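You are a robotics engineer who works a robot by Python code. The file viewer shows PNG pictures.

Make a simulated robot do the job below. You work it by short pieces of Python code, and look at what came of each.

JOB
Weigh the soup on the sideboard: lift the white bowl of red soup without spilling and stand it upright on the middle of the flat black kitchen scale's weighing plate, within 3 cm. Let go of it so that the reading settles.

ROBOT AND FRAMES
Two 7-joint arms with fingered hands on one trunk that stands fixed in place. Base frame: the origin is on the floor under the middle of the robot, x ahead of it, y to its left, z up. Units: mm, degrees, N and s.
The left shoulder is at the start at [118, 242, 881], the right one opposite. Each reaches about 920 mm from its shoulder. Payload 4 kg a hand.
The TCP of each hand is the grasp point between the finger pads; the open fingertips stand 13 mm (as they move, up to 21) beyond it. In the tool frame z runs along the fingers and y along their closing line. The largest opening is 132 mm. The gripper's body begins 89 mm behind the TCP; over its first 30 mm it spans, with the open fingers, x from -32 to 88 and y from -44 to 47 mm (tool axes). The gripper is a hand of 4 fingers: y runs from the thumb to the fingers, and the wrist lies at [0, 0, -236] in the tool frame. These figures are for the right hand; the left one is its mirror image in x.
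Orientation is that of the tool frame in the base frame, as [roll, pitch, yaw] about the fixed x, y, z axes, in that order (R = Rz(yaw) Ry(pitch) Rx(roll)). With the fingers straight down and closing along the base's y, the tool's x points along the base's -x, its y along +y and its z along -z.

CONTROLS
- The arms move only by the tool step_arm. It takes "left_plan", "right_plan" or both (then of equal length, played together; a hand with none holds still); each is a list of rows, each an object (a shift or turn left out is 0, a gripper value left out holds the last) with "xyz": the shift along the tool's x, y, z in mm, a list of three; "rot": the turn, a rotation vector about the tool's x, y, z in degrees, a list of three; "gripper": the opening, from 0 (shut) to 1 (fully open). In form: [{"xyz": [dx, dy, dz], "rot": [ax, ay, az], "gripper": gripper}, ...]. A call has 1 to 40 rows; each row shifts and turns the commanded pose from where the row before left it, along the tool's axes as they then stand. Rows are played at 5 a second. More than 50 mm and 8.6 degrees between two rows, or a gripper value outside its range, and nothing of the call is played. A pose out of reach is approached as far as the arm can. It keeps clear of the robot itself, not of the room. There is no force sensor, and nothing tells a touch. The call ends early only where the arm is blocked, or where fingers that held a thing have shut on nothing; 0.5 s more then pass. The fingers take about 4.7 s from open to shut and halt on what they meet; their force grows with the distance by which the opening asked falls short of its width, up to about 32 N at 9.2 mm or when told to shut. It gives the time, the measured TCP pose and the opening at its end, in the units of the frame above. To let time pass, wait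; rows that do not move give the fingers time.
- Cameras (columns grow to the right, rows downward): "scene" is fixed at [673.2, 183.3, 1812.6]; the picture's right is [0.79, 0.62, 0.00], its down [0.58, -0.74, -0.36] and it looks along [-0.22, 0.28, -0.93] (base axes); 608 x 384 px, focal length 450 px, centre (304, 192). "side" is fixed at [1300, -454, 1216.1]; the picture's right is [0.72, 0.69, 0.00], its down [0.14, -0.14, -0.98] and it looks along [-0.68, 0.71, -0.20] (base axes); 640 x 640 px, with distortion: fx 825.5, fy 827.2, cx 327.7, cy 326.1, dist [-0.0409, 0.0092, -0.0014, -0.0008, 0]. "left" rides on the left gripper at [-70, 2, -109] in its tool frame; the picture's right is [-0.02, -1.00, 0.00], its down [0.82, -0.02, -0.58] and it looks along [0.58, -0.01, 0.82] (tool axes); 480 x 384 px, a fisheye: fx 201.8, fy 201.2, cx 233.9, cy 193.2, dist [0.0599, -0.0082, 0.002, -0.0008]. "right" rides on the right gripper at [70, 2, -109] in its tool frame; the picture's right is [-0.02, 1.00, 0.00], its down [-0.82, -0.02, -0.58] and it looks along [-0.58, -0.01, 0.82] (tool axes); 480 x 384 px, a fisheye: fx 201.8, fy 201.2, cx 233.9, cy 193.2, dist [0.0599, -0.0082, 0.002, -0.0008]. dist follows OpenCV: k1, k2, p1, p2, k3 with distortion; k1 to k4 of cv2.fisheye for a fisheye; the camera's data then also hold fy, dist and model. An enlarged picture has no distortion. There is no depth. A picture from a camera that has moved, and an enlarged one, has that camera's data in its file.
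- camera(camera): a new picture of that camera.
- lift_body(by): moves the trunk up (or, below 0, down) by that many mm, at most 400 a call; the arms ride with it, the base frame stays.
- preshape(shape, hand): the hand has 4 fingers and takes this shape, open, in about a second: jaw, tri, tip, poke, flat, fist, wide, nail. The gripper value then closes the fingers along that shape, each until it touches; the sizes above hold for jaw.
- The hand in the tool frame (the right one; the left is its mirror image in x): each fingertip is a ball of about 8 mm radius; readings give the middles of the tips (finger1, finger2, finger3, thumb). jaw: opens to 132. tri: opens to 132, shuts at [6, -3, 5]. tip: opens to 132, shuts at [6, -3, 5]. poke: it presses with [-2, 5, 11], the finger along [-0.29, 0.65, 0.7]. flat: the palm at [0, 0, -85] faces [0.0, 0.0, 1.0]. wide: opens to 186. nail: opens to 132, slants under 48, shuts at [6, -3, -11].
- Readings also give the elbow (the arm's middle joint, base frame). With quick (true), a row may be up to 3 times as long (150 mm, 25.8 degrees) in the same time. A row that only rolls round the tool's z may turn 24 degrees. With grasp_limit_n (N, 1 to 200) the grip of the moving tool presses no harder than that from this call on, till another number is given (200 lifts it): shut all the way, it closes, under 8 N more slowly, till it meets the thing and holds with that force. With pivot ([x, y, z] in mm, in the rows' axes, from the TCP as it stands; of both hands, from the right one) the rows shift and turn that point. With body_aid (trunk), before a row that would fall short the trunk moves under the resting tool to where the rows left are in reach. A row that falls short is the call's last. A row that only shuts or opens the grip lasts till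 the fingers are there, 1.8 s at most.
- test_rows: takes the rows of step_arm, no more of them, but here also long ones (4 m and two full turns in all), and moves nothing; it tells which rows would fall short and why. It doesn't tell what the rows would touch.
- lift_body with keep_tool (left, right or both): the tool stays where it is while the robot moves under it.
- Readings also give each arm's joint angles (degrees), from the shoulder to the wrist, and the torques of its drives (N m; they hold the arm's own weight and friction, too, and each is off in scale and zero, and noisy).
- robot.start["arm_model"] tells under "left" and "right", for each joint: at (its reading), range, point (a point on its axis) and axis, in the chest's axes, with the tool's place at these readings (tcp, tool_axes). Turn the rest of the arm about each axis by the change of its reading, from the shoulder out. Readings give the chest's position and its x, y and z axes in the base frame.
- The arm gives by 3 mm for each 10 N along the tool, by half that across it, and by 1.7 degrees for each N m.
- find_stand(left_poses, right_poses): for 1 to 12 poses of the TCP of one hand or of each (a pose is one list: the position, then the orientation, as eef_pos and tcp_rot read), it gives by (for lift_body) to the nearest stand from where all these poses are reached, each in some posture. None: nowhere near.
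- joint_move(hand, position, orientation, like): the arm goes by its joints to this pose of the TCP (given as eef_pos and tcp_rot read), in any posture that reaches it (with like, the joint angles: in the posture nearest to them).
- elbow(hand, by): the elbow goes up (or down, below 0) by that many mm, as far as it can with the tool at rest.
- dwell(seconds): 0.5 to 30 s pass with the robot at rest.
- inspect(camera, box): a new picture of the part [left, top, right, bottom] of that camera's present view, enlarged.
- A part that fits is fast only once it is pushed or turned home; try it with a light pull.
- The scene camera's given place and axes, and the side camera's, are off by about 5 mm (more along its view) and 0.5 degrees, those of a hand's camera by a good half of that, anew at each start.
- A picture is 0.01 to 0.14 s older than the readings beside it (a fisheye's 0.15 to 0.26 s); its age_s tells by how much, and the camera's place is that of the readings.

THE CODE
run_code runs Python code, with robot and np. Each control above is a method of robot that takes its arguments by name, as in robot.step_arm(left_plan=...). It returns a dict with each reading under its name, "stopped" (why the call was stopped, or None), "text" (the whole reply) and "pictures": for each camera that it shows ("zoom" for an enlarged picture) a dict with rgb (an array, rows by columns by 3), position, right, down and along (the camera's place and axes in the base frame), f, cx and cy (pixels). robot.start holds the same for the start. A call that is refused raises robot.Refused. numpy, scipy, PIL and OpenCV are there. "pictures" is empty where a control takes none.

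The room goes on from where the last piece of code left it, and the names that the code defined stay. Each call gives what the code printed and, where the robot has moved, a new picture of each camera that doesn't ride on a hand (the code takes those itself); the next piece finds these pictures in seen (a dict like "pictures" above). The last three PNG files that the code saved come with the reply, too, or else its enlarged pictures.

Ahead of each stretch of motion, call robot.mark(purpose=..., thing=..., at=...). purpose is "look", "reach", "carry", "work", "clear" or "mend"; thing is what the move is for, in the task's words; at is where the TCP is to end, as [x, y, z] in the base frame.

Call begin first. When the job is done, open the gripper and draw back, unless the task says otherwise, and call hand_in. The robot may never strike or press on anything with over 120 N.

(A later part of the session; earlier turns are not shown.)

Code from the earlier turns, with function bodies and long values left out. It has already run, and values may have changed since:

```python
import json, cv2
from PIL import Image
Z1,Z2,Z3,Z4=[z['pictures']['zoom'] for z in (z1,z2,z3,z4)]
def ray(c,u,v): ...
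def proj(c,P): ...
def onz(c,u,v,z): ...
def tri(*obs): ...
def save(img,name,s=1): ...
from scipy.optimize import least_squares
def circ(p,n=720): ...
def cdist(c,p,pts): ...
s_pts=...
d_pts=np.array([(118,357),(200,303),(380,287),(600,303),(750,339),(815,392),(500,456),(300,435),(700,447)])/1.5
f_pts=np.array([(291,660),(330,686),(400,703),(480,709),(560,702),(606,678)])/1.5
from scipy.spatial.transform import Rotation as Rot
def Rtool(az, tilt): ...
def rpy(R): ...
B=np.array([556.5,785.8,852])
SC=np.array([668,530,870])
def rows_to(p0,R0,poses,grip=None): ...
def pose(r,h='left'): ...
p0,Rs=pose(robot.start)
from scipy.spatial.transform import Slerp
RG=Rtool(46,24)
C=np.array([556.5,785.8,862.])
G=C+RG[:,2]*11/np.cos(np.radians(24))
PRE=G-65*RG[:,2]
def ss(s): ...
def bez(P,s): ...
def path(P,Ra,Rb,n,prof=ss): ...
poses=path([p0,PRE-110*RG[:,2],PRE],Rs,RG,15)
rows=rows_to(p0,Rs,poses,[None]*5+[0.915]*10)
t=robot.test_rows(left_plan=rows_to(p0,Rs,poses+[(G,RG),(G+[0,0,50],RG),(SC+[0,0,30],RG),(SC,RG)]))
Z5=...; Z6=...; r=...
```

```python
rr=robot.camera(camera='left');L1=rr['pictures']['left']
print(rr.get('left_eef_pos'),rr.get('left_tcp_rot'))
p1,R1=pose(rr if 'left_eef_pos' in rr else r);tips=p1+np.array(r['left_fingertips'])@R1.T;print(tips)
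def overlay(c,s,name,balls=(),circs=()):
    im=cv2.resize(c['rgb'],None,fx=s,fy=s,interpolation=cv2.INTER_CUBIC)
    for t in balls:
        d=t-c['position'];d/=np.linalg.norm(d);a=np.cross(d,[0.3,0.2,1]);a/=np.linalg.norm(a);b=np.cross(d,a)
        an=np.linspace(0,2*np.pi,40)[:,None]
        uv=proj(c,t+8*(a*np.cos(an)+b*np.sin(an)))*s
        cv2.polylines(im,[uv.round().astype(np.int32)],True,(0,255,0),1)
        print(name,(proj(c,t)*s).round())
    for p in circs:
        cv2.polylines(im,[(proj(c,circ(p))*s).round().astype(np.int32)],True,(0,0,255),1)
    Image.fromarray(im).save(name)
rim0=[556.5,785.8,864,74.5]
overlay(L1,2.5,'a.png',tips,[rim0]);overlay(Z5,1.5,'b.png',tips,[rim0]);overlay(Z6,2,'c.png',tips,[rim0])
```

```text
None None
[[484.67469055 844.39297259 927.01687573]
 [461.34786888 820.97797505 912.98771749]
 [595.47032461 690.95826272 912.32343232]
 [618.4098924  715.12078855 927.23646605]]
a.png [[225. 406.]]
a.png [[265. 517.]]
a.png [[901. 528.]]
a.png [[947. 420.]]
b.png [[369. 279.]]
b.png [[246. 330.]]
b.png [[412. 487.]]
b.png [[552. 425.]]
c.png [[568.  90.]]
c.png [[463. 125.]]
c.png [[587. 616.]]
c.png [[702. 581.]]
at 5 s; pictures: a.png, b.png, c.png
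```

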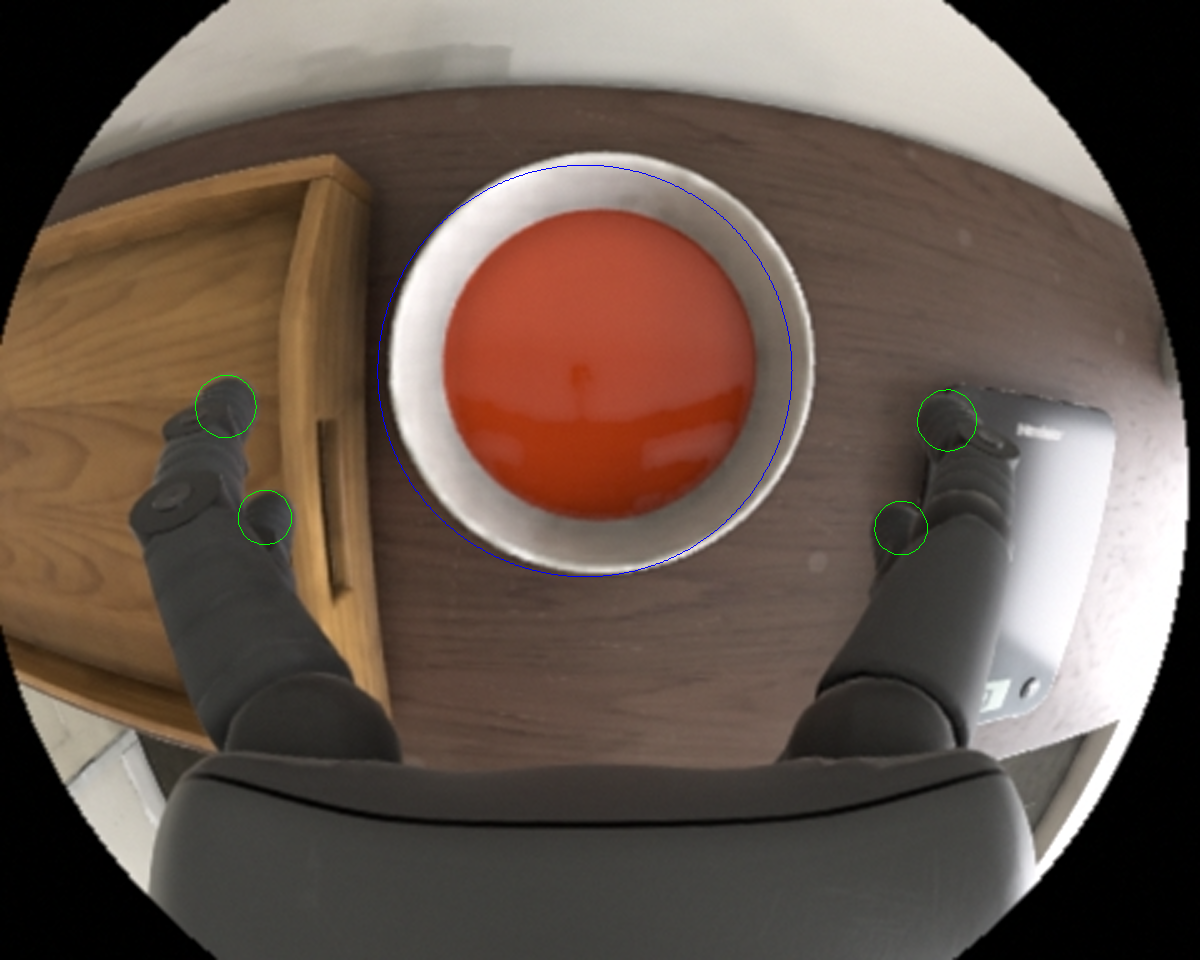

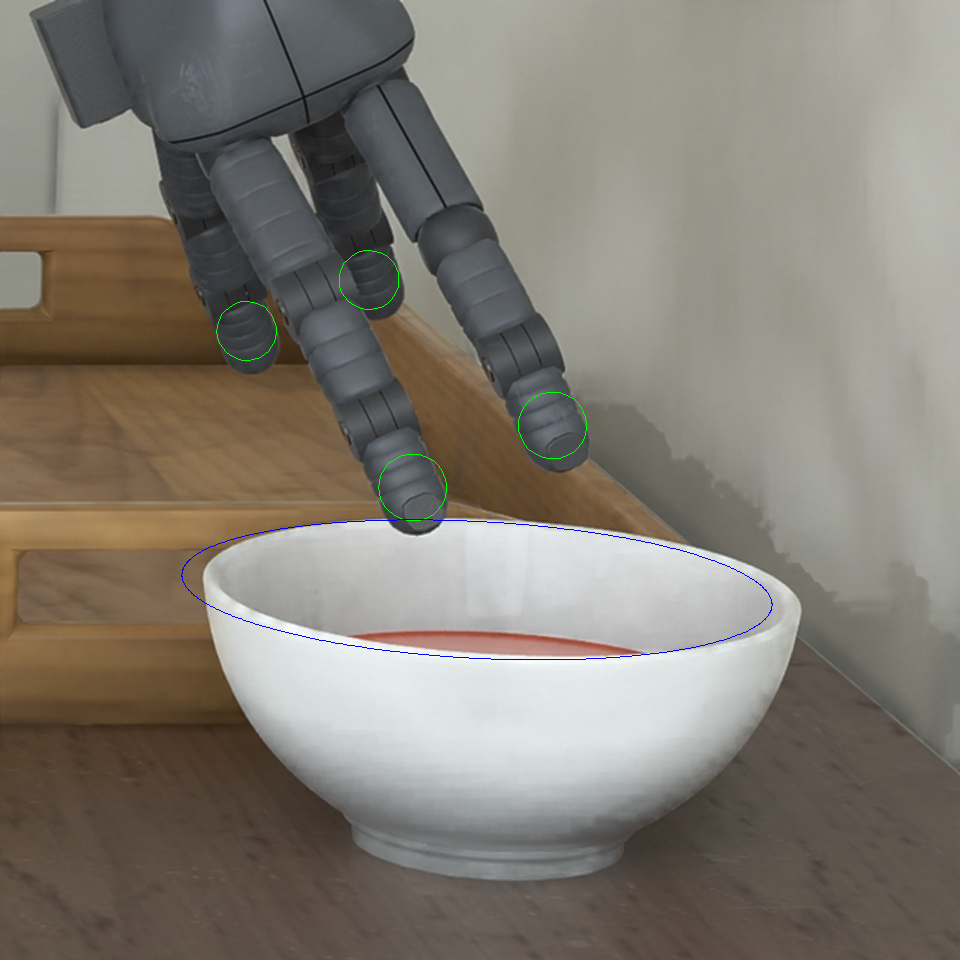

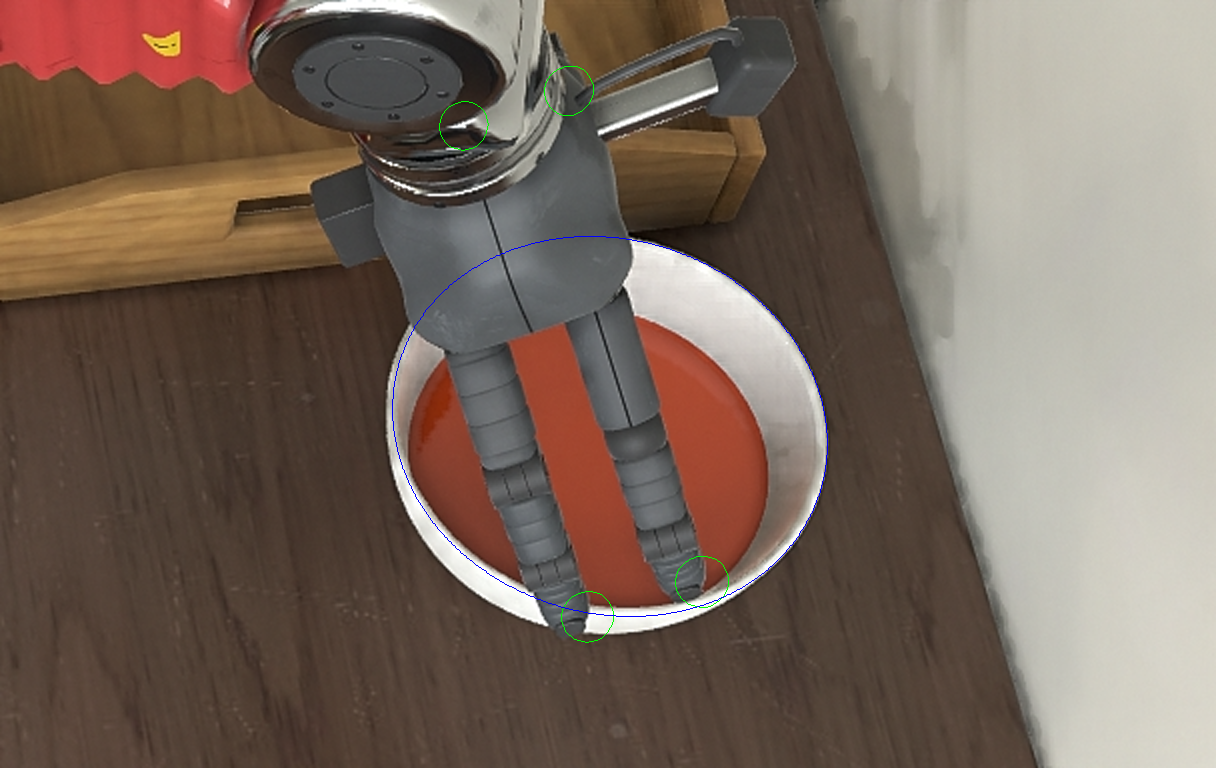

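```python
def corr(c,P,uv):
    # rotation that takes the observed rays to the true directions
    v=np.zeros(3)
    for p,(u,w) in zip(P,uv):
        o,d=ray(c,u,w);t=(p-o)/np.linalg.norm(p-o);v+=np.cross(d,t)
    return Rot.from_rotvec(v/len(P)).as_matrix()
Cs=corr(Z6,tips[2:],np.array([(565,611),(681,577)])/2)
Cd=corr(Z5,tips,np.array([(374,290),(250,344),(414,501),(556,438)])/1.5)
def fix(c,M):
    c=dict(c)
    for k in('right','down','along'): c[k]=M@c[k]
    return c
Z1c,Z3c=fix(Z1,Cs),fix(Z3,Cs);Z2c,Z4c=fix(Z2,Cd),fix(Z4,Cd)
# rim outline in the hand camera
g=L1['rgb'].astype(int);m=((g.min(2)>105)|(g[...,0]-g[...,1]>70)).astype(np.uint8)
m[:, :150]=0;m[:,335:]=0;m[:52]=0;m[240:]=0
cn=max(cv2.findContours(m,cv2.RETR_EXTERNAL,cv2.CHAIN_APPROX_NONE)[0],key=cv2.contourArea)
hull=cv2.convexHull(cn)[:,0].astype(float)+0.5
h_pts=hull[::4];print(len(h_pts))
d2=d_pts[:6]
f=lambda p:np.r_[cdist(Z1c,p,s_pts)/Z1['f']*1100,cdist(Z2c,p,d2)/Z2['f']*1400,cdist(L1,p,h_pts)*0.9]
q=least_squares(f,[562,785,867,75],diff_step=1e-4);rimc=q.x;print('rim',rimc,q.fun.round(1))
q=least_squares(lambda p:cdist(L1,[p[0],p[1],p[2],75],h_pts),[562,785,867],diff_step=1e-4);print('hand only',q.x)
zs=[]
for n,a,b in [('disp1',(132,165),(101/1.5,434/1.5)),('disp2',(168,161),(181/1.5,433/1.5)),('disp3',(184,250),(212/1.5,502/1.5)),('disp4',(147,254),(127/1.5,504/1.5)),('H',(416,148),(741/1.5,443/1.5)),('r',(427,203),(775/1.5,487/1.5))]:
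    P,e=tri((Z3c,*a),(Z4c,*b));print(n,P,e);zs.append(P[2])
zp=np.mean(zs)
cor=np.array([onz(Z3c,*uv,zp) for uv in [(101,88),(424,51),(482,299),(143,341)]]);print(cor,cor.mean(0))
e=np.array([.86,.51])
q=least_squares(lambda p:cdist(Z2c,[rimc[0]+p[2]*e[0],rimc[1]+p[2]*e[1],p[0],p[1]],f_pts),[800,34,0.5],diff_step=1e-3);print('foot',q.x,q.fun.round(1))
for a,b in [((560/2,24/2),(Z2c,405/1.5,267/1.5)),((153/2,118/2),(Z4c,240/1.5,55/1.5))]:
    P,e_=tri((Z1c,*a),b);print('tray',P,e_,(P[:2]-rimc[:2])@[-.707,.707])
for uv in[(300,320),(308,500)]:
    P=onz(L1,uv[0]/2.5,uv[1]/2.5,860);print('tray edge',P,(P[:2]-rimc[:2])@[-.707,.707])
for uv in[(367,320),(372,550)]:
    P=onz(L1,uv[0]/2.5,uv[1]/2.5,800);print('tray foot',P,(P[:2]-rimc[:2])@[-.707,.707])
print(L1['position'],p1+R1@[-70,2,-109])
```

```text
17
rim [563.36431456 783.7648493  869.1515755   74.97296765] [1.1 1.2 0.3 0.2 0.  0.9 1.5 1.2 0.7 0.2 0.3 0.3 0.1 0.1 0.1 0.2 0.8 0.8
 0.6 0.2 0.1 0.1 0.  0.1 0.  0.1 0.1 0.1 0.5 0.6 0.9 1.2 1.2 1.1]
hand only [563.37076607 783.15320754 868.13173192]
disp1 [583.23954846 482.6026167  818.15340796] [np.float64(0.32355776533293656), np.float64(0.3235577653332904)]
disp2 [600.32057043 499.28524145 818.40978964] [np.float64(0.4047274154704582), np.float64(0.40472741547049756)]
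disp3 [642.96238811 456.79752492 818.40043087] [np.float64(0.4291162258743156), np.float64(0.42911622587432996)]
disp4 [625.620657   440.13706316 817.8010115 ] [np.float64(0.41755204556384157), np.float64(0.41755204556412157)]
H [724.53301053 607.56771928 818.07644445] [np.float64(0.5452254949424248), np.float64(0.5452254949422182)]
r [750.43410338 580.38964465 817.66146814] [np.float64(0.2962987577551653), np.float64(0.2962987577552176)]
[[535.73685846 513.63447641 818.08375876]
 [692.70354349 669.64480914 818.08375876]
 [811.99228575 548.1240426  818.08375876]
 [656.50503594 393.19389903 818.08375876]] [674.23443091 531.1493068  818.08375876]
foot [8.00622096e+02 3.44122754e+01 2.65150393e-01] [0.1 0.2 0.  0.  0.1 0.1]
tray [486.51153318 884.40553008 862.06203994] [np.float64(0.6952606007962682), np.float64(0.695260600796368)] 125.48787775279007
tray [407.69426842 791.05247076 850.92968299] [np.float64(0.5839070978943882), np.float64(0.5839070978942633)] 115.21107099978161
tray edge [493.25808237 877.12635051 860.        ] 115.57168751345911
tray edge [444.37106958 826.49532184 860.        ] 114.33866828872804
tray foot [499.0536483  879.88560384 800.        ] 113.42501450548076
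tray foot [415.37925891 797.19384838 800.        ] 114.11973669306009
[ 552.8  784.4 1039.1] [ 554.48727874  785.54249391 1041.18181645]
at 5 s; pictures: none, as the robot has not moved
```

```python
C=np.array([563.0,783.3,866.5]);G=C+RG[:,2]*11.5/np.cos(np.radians(24));print(G)
cp=np.array([541.4,769.8,912.4])
poses=path([cp,G-30*RG[:,2],G],RG,RG,7)
t=robot.test_rows(left_plan=rows_to(cp,RG,poses+[(G+[0,0,25],RG),(G+[0,-10,48],RG),(np.array([678,535,G[2]+48]),RG),(np.array([678,535,G[2]+17]),RG)]))
print(t['text'])
if 'every row is in reach' in t['text']:
    robot.mark(purpose='reach',thing='white bowl of red soup',at=[float(x) for x in G])
    r=robot.step_arm(left_plan=rows_to(cp,RG,poses));print(r['text']);cp=G.copy()
    L2=robot.camera(camera='left')['pictures']['left']
    Z7=robot.inspect(camera='side',box=[455,310,575,430])['pictures']['zoom']
    Z8=robot.inspect(camera='scene',box=[360,60,480,170])['pictures']['zoom']
    save(L2['rgb'],'a.png',2.5);save(Z7['rgb'],'b.png',1.5);save(Z8['rgb'],'c.png',2)
```

```text
[566.55674108 786.98311321 855.        ]
every row is in reach
left fingertips at the last pose, as now bent (base frame): [[620.0, 610.0, 886.0], [597.0, 586.0, 871.0], [731.0, 457.0, 871.0], [754.0, 481.0, 886.0]]
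t: 7.0
left_eef_pos: [565.6, 787.8, 855.1]
left_tcp_rot: [179.9, 23.8, -134.2]
left_gripper_width: 169.7
left_shape: wide
left_fingertips: [[-18.0, 92.9, -7.0], [17.9, 93.3, -7.5], [17.9, -93.5, -7.1], [-18.6, -93.1, -7.3]]
left_joint angles: [-1.8, 123.7, 2.5, 51.5, -57.7, 68.1, -72.9]
left_joint torques: [12.16, 11.66, 3.35, -4.89, -0.1, -0.43, 0.01]
left_elbow: [230.9, 533.2, 1047.0]
right_eef_pos: [468.0, 55.7, 1079.8]
right_tcp_rot: [180.0, -0.1, -179.9]
right_gripper_width: 131.9
right_shape: jaw
right_fingertips: [[18.8, 73.8, 4.5], [-18.4, 74.6, 5.0], [-18.1, -73.4, 4.8], [17.3, -74.6, 4.6]]
right_joint angles: [164.7, -1.9, -91.4, 54.4, 137.3, -115.2, -23.2]
right_joint torques: [14.57, 4.48, 4.68, -4.89, 0.13, -0.08, 0.04]
right_elbow: [336.4, -202.5, 1160.1]
left joints allow a turn about the tool's z of: [100.0, -270.0]
trunk travel left (down, up): [-114.0, 641.0]
chest position: [101.2, 0.5, 888.5]
chest axes: [[0.9231, 0.0, -0.3846], [0.0, 1.0, -0.0001], [0.3846, 0.0002, 0.9231]]
at 7 s; pictures: scene, side, a.png, b.png, c.png
```

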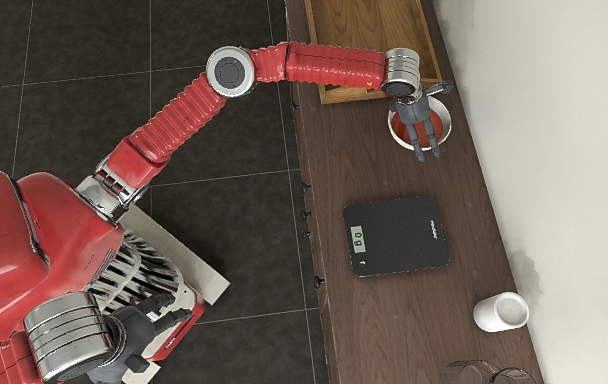

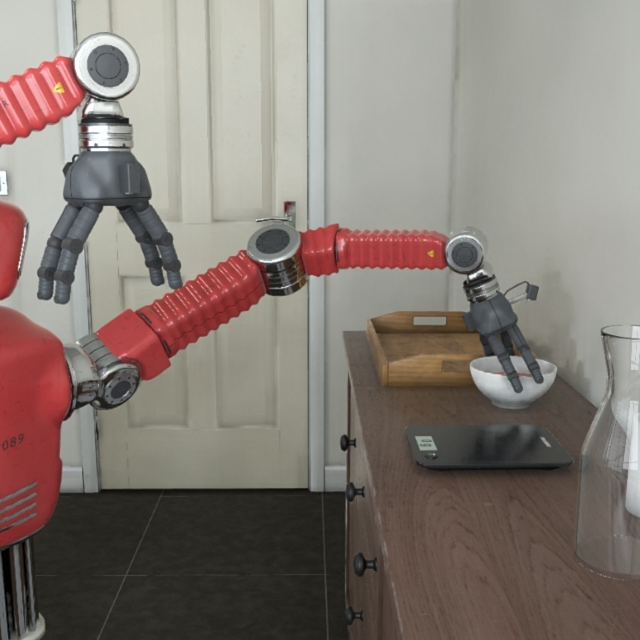

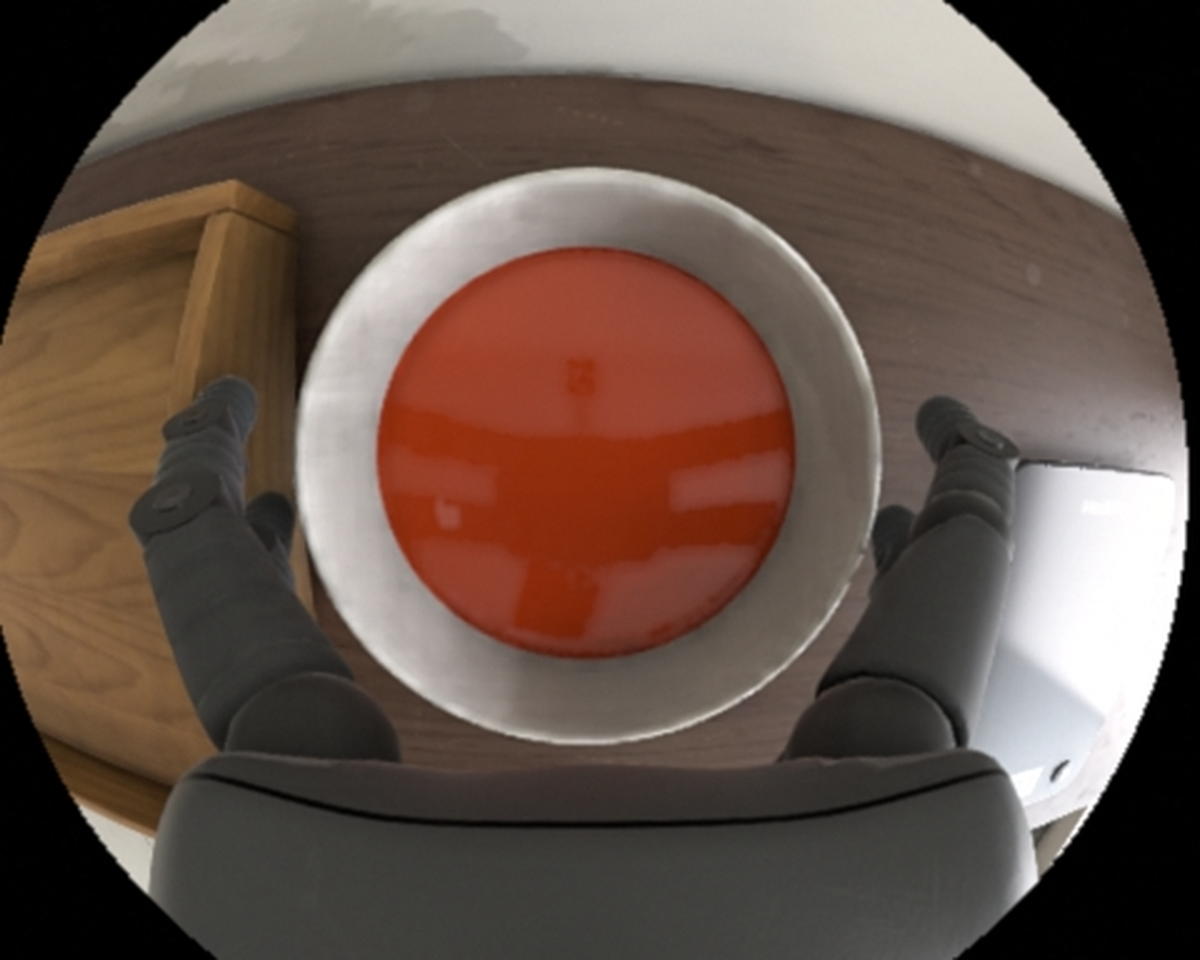

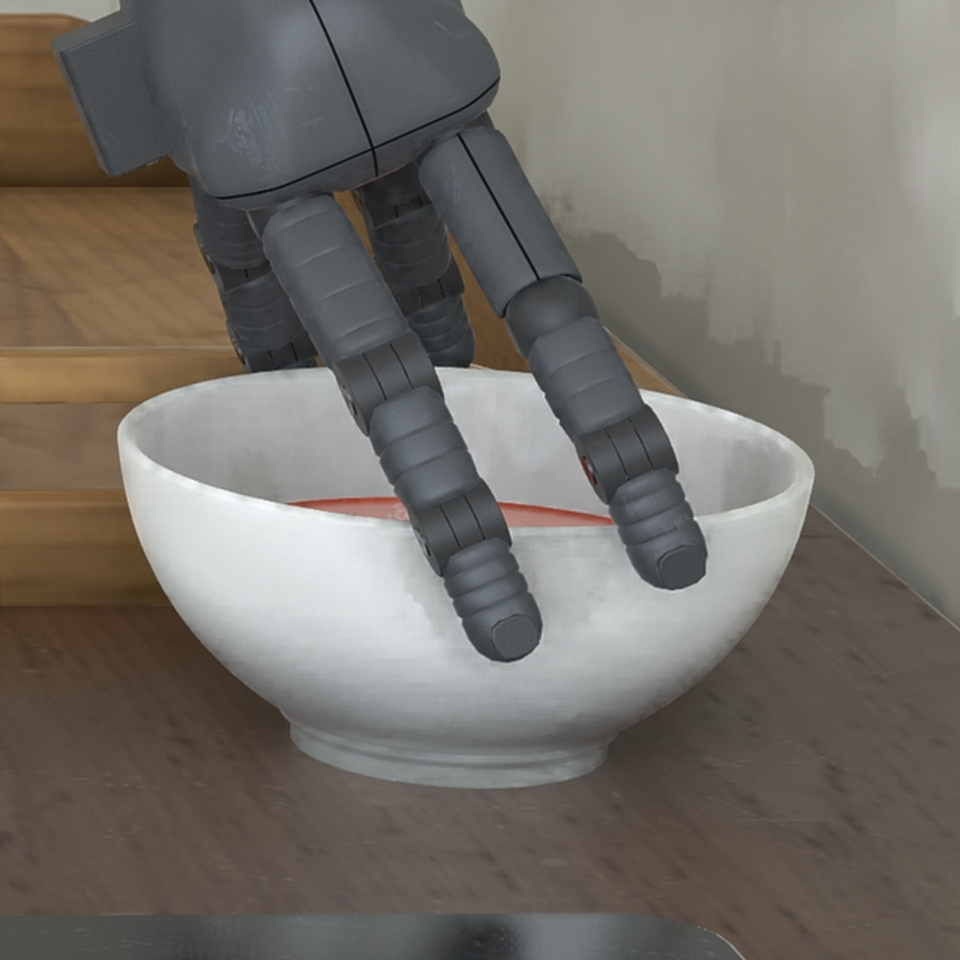

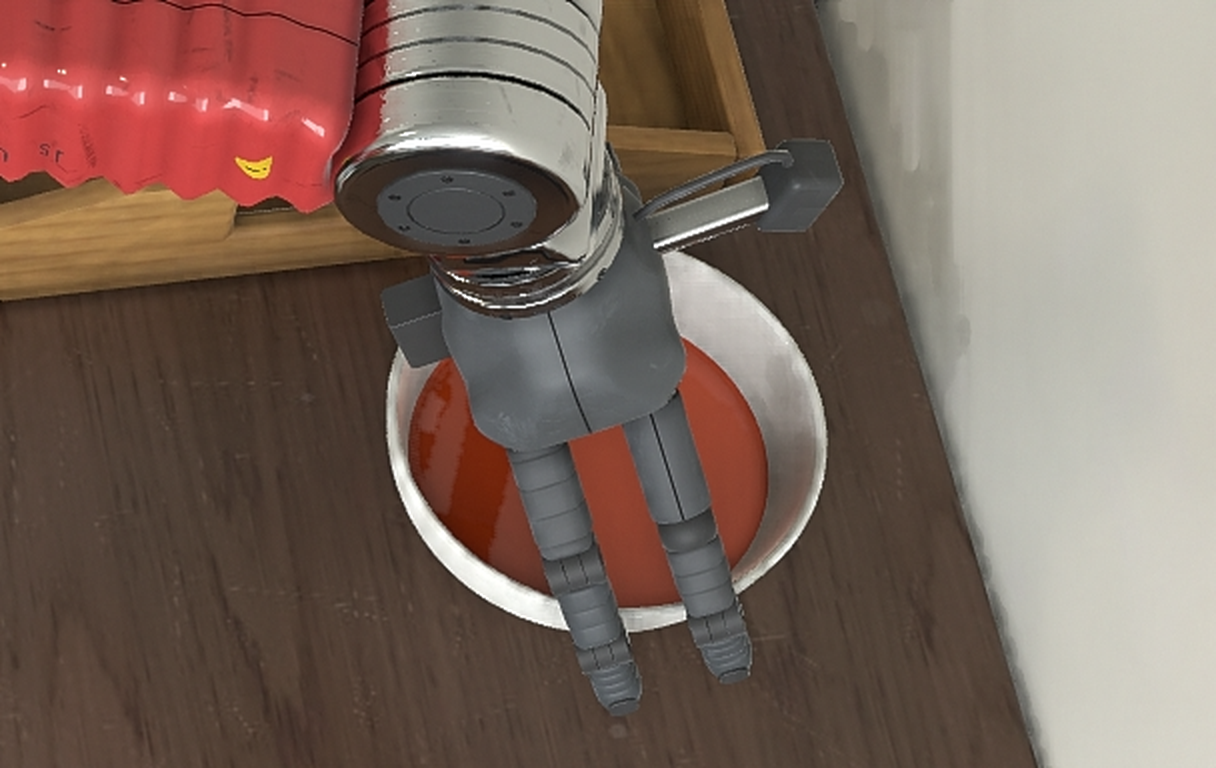

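```python
r=robot.step_arm(left_plan=[{'gripper':0.0}],grasp_limit_n=26);print(r['text'])
def look(box=[455,310,575,430],sbox=[360,60,480,170]):
    L=robot.camera(camera='left')['pictures']['left']
    A=robot.inspect(camera='side',box=box)['pictures']['zoom']
    Bz=robot.inspect(camera='scene',box=sbox)['pictures']['zoom']
    save(L['rgb'],'a.png',2.5);save(A['rgb'],'b.png',1.5);save(Bz['rgb'],'c.png',2)
    return L,A,Bz
L3,Z9,Z10=look()
```

```text
t: 8.9
left_eef_pos: [564.9, 787.3, 857.3]
left_tcp_rot: [179.9, 23.8, -134.4]
left_gripper_width: 140.7
left_shape: wide
left_fingertips: [[-17.9, 76.9, 2.5], [18.2, 78.0, 1.4], [18.2, -79.4, 1.0], [-19.0, -77.0, 2.9]]
left_joint angles: [-1.9, 123.9, 2.6, 51.3, -57.6, 68.4, -73.1]
left_joint torques: [9.6, 10.95, 3.14, -4.79, 0.05, -0.53, 0.01]
left_elbow: [228.3, 535.1, 1048.2]
right_eef_pos: [467.3, 54.4, 1080.9]
right_tcp_rot: [180.0, -0.1, -179.9]
right_gripper_width: 131.9
right_shape: jaw
right_fingertips: [[18.8, 73.8, 4.5], [-18.4, 74.6, 5.0], [-18.1, -73.4, 4.8], [17.3, -74.6, 4.6]]
right_joint angles: [164.6, -1.9, -91.4, 54.4, 137.3, -115.2, -23.2]
right_joint torques: [14.89, 4.91, 4.71, -4.66, 0.16, -0.05, 0.05]
right_elbow: [336.4, -202.5, 1160.1]
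left joints allow a turn about the tool's z of: [100.0, -270.0]
trunk travel left (down, up): [-114.0, 641.0]
chest position: [100.9, 0.2, 888.5]
chest axes: [[0.9232, 0.0001, -0.3842], [0.0, 1.0, 0.0003], [0.3842, -0.0003, 0.9232]]
at 9 s; pictures: scene, side, a.png, b.png, c.png
```

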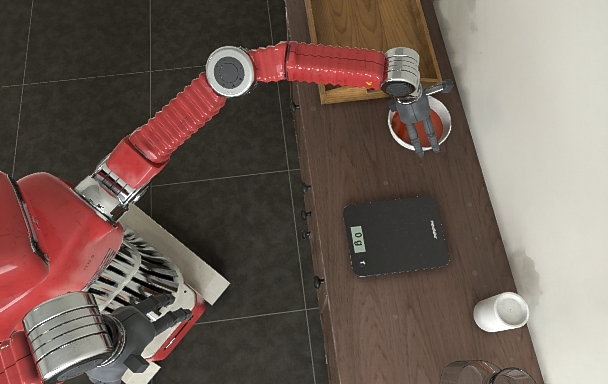

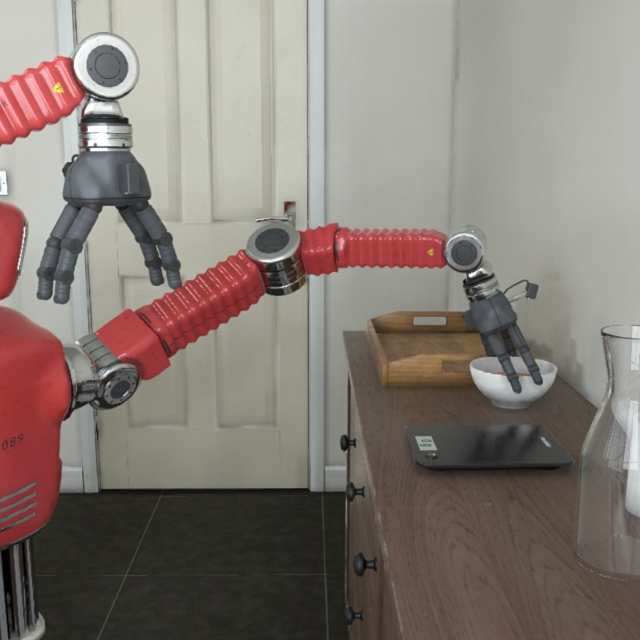

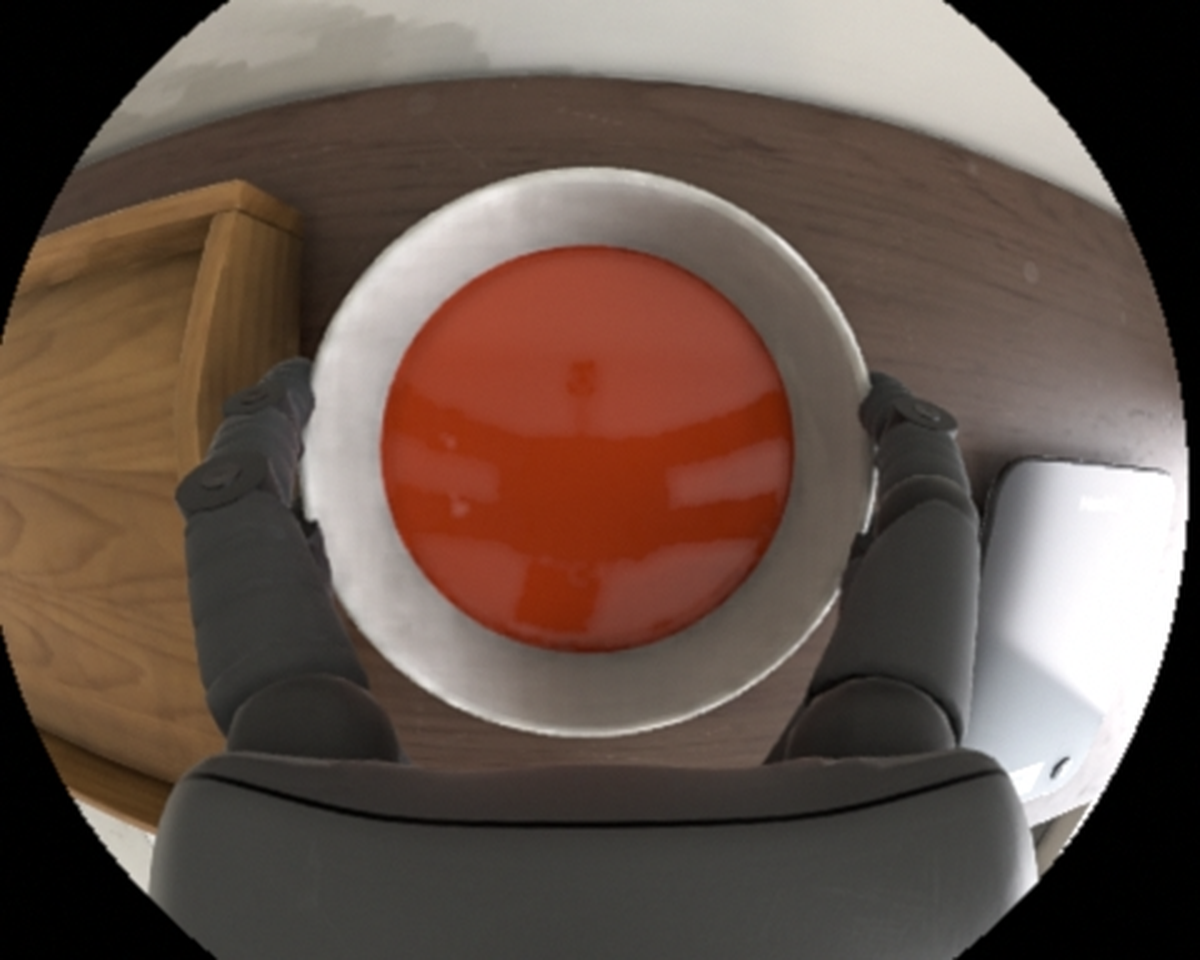

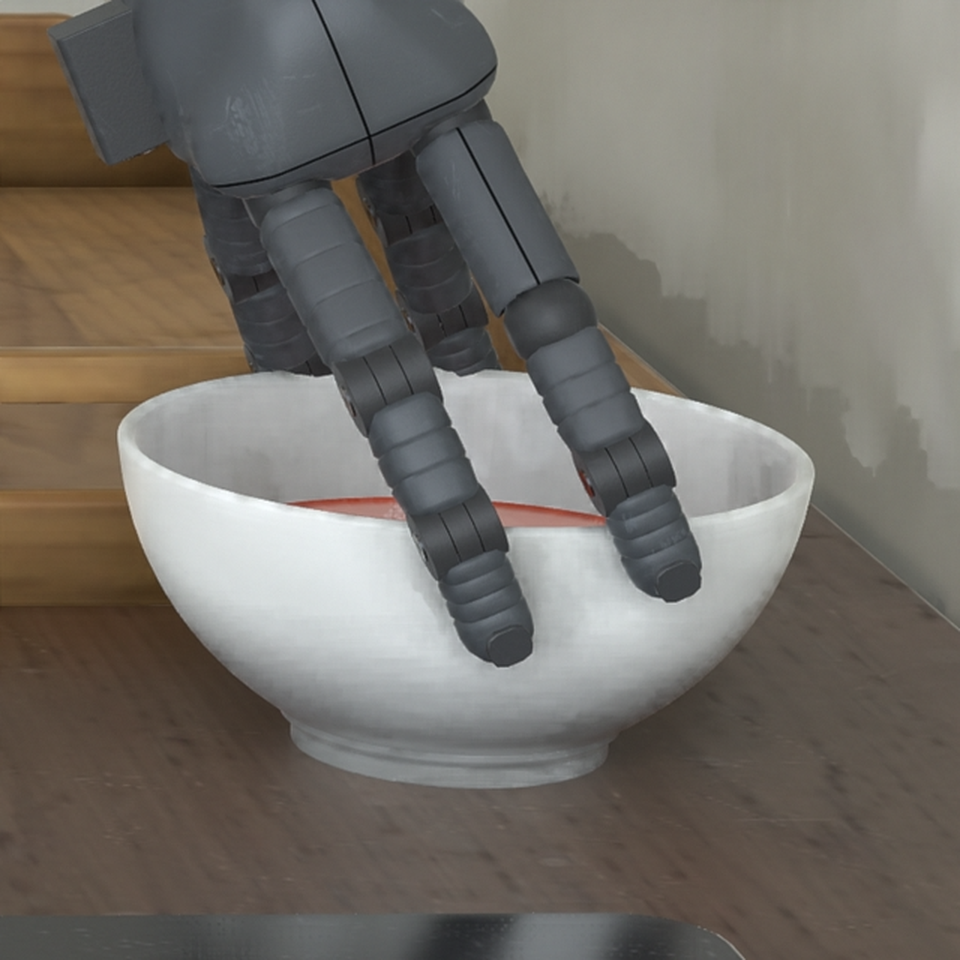

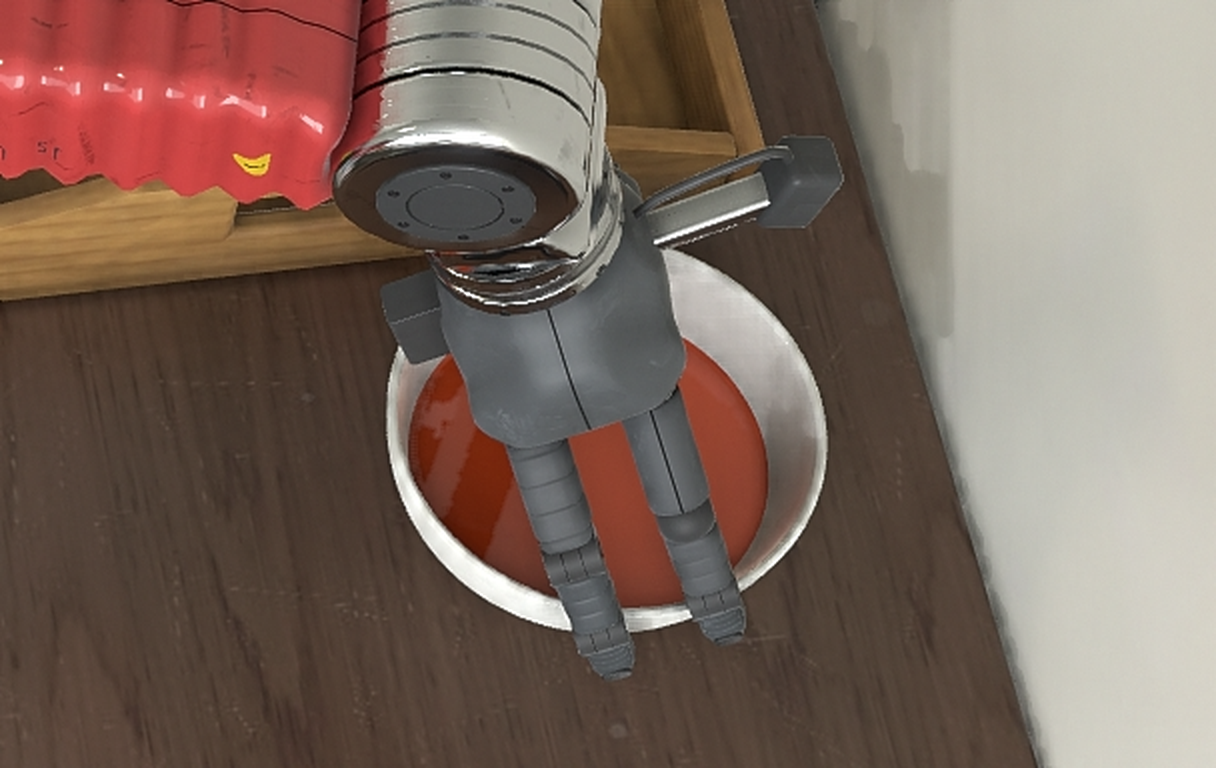

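```python
PL=np.array([674.2+3.3,531.1+3.5,G[2]+17.5])
robot.mark(purpose='carry',thing='white bowl of red soup',at=[float(x) for x in PL])
UP=G+[0,0,25]
r=robot.step_arm(left_plan=rows_to(cp,RG,path([cp,UP],RG,RG,6)));print(r['text']);cp=UP.copy()
L4,Z11,Z12=look()
```

```text
t: 10.5
left_eef_pos: [566.8, 787.6, 880.5]
left_tcp_rot: [179.9, 23.8, -134.3]
left_gripper_width: 134.5
left_shape: wide
left_fingertips: [[-17.9, 76.9, 2.5], [17.8, 78.5, 2.0], [18.2, -79.4, 1.0], [-19.0, -77.0, 2.9]]
left_joint angles: [-3.0, 125.5, 4.1, 47.2, -56.0, 71.4, -75.1]
left_joint torques: [14.16, 13.68, 4.53, -6.22, -0.14, -0.98, -0.05]
left_elbow: [234.7, 526.5, 1053.9]
right_eef_pos: [467.7, 55.8, 1079.5]
right_tcp_rot: [180.0, -0.1, -179.9]
right_gripper_width: 131.9
right_shape: jaw
right_fingertips: [[18.8, 73.8, 4.5], [-18.4, 74.6, 5.0], [-18.1, -73.4, 4.8], [17.3, -74.6, 4.6]]
right_joint angles: [164.7, -1.9, -91.3, 54.4, 137.3, -115.3, -23.2]
right_joint torques: [14.63, 5.09, 4.99, -4.39, 0.19, -0.11, 0.05]
right_elbow: [336.4, -202.5, 1160.1]
left joints allow a turn about the tool's z of: [100.0, -270.0]
trunk travel left (down, up): [-114.0, 641.0]
chest position: [101.6, 0.9, 888.4]
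chest axes: [[0.9229, -0.0002, -0.3851], [0.0, 1.0, -0.0007], [0.3851, 0.0006, 0.9229]]
at 10 s; pictures: scene, side, a.png, b.png, c.png
```

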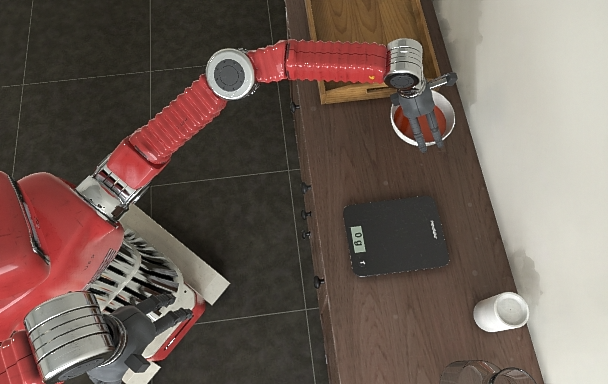

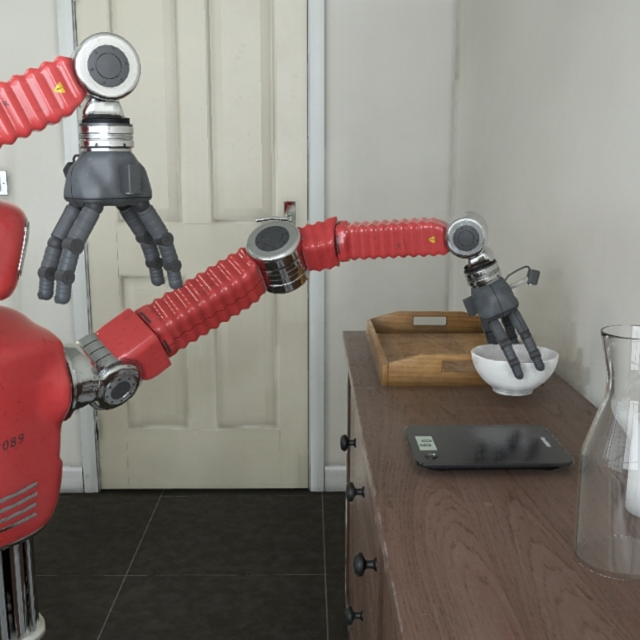

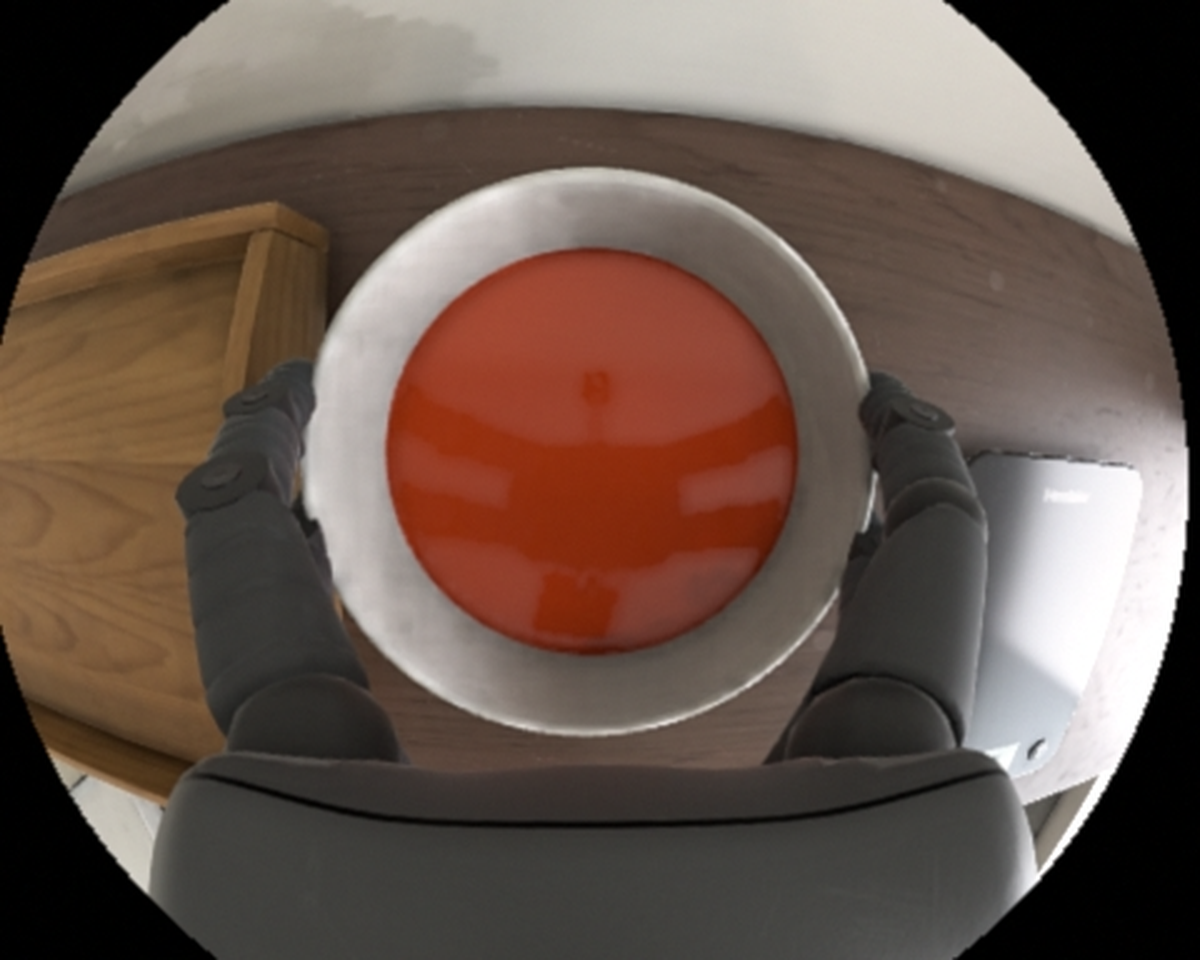

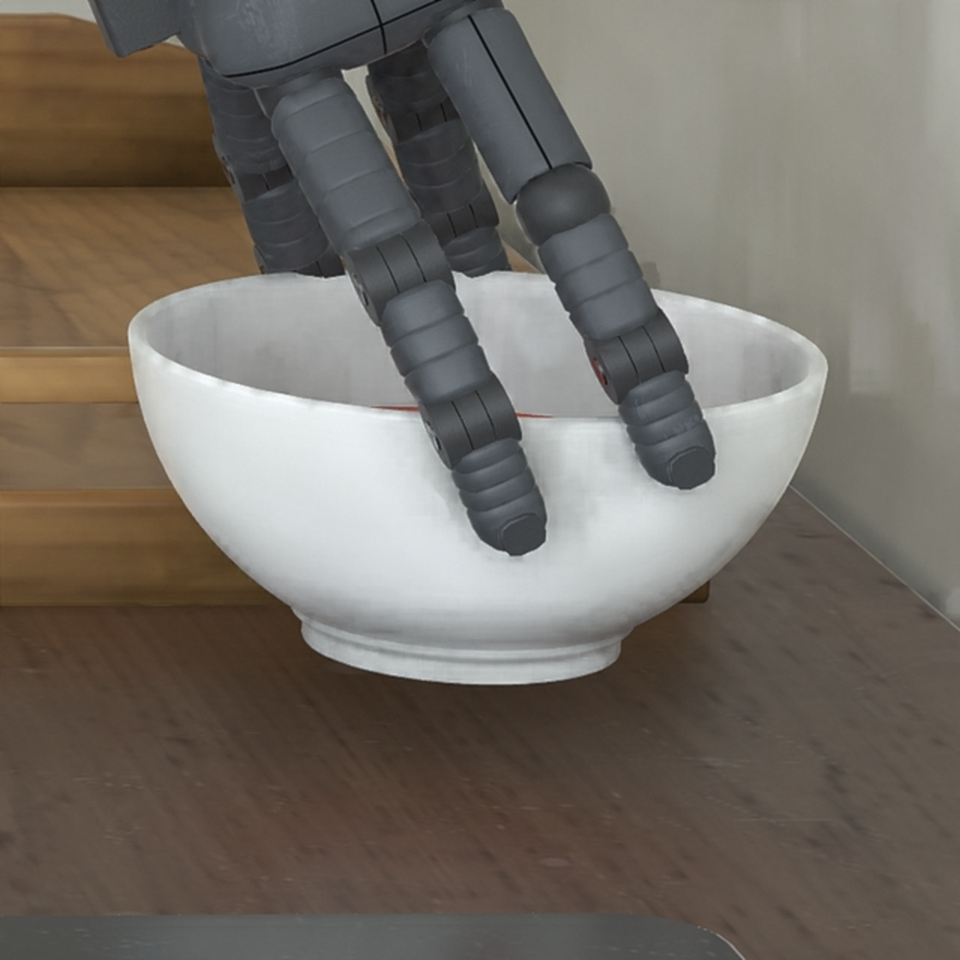

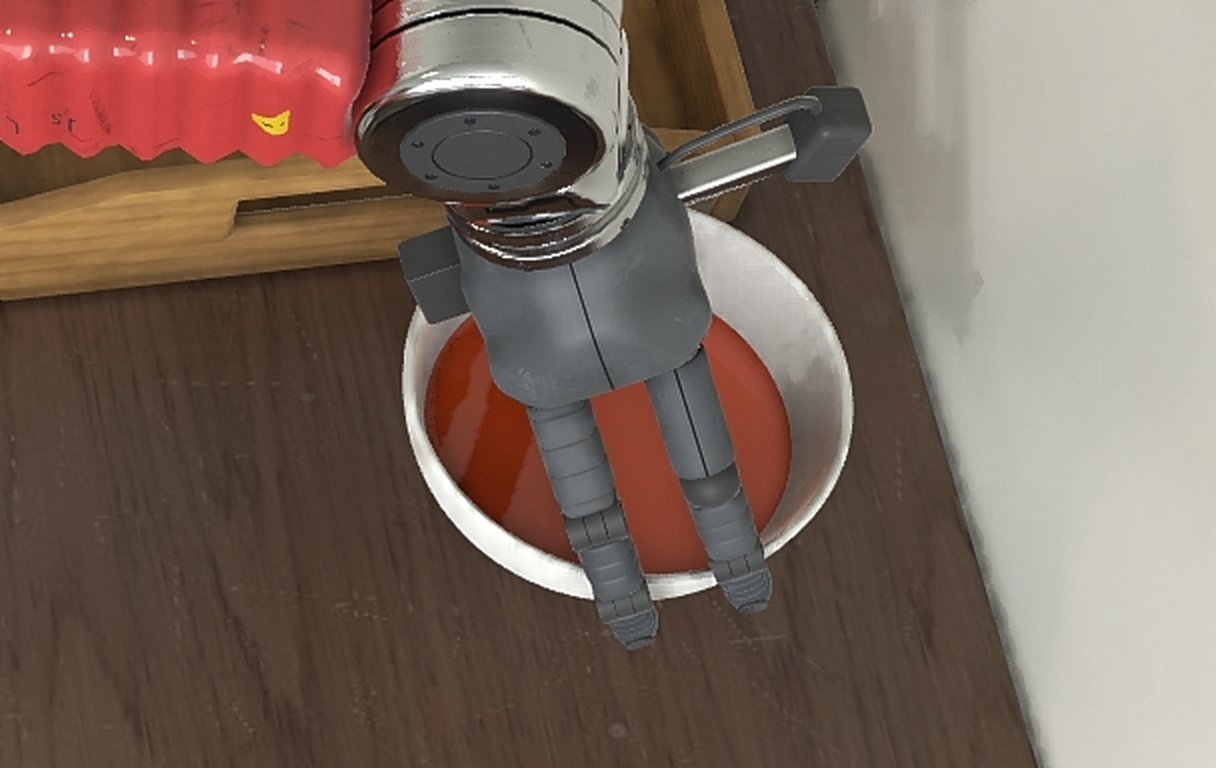

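```python
PL=np.array([674.2+3.3+3,531.1+3.5+3,875.0])
robot.mark(purpose='carry',thing='white bowl of red soup',at=[float(x) for x in PL])
OV=PL+[0,0,14]
mj=lambda s:0.5*(10*s**3-15*s**4+6*s**5)+0.5*ss(s)
d=OV-cp
poses=path([cp,cp+0.12*d+[0,0,28],OV-0.1*d+[0,0,24],OV],RG,RG,20)
rows=rows_to(cp,RG,poses)
t=robot.test_rows(left_plan=rows);print(t['text'])
if 'every row is in reach' in t['text']:
    r=robot.step_arm(left_plan=rows);print(r['text']);cp=OV.copy()
    L5,Z13,Z14=look([395,310,585,500],[320,170,480,295])
```

```text
every row is in reach
left fingertips at the last pose, as now bent (base frame): [[637.0, 604.0, 894.0], [613.0, 581.0, 880.0], [726.0, 472.0, 881.0], [748.0, 498.0, 894.0]]
t: 15.7
left_eef_pos: [679.1, 539.2, 889.6]
left_tcp_rot: [179.9, 23.8, -134.3]
left_gripper_width: 134.5
left_shape: wide
left_fingertips: [[-18.9, 75.7, 2.5], [17.6, 76.8, 1.8], [18.2, -78.0, 0.2], [-17.7, -78.8, 2.7]]
left_joint angles: [-9.6, 136.6, 26.8, 71.4, -68.5, 74.9, -36.5]
left_joint torques: [19.37, 7.6, 5.88, -6.31, -0.55, -0.53, -0.04]
left_elbow: [283.6, 472.8, 1091.2]
right_eef_pos: [467.8, 55.6, 1079.4]
right_tcp_rot: [180.0, -0.1, -179.9]
right_gripper_width: 131.9
right_shape: jaw
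right_fingertips: [[18.8, 73.8, 4.5], [-18.4, 74.6, 5.0], [-18.1, -73.4, 4.8], [17.3, -74.6, 4.6]]
right_joint angles: [164.8, -2.0, -91.3, 54.2, 137.4, -115.4, -23.2]
right_joint torques: [14.6, 5.31, 4.55, -4.65, 0.14, -0.06, 0.06]
right_elbow: [335.6, -202.4, 1157.8]
left joints allow a turn about the tool's z of: [130.0, -210.0]
trunk travel left (down, up): [-114.0, 641.0]
chest position: [101.8, 0.7, 887.5]
chest axes: [[0.9224, -0.0002, -0.3864], [0.0, 1.0, -0.0004], [0.3864, 0.0004, 0.9224]]
at 16 s; pictures: scene, side, a.png, b.png, c.png
```

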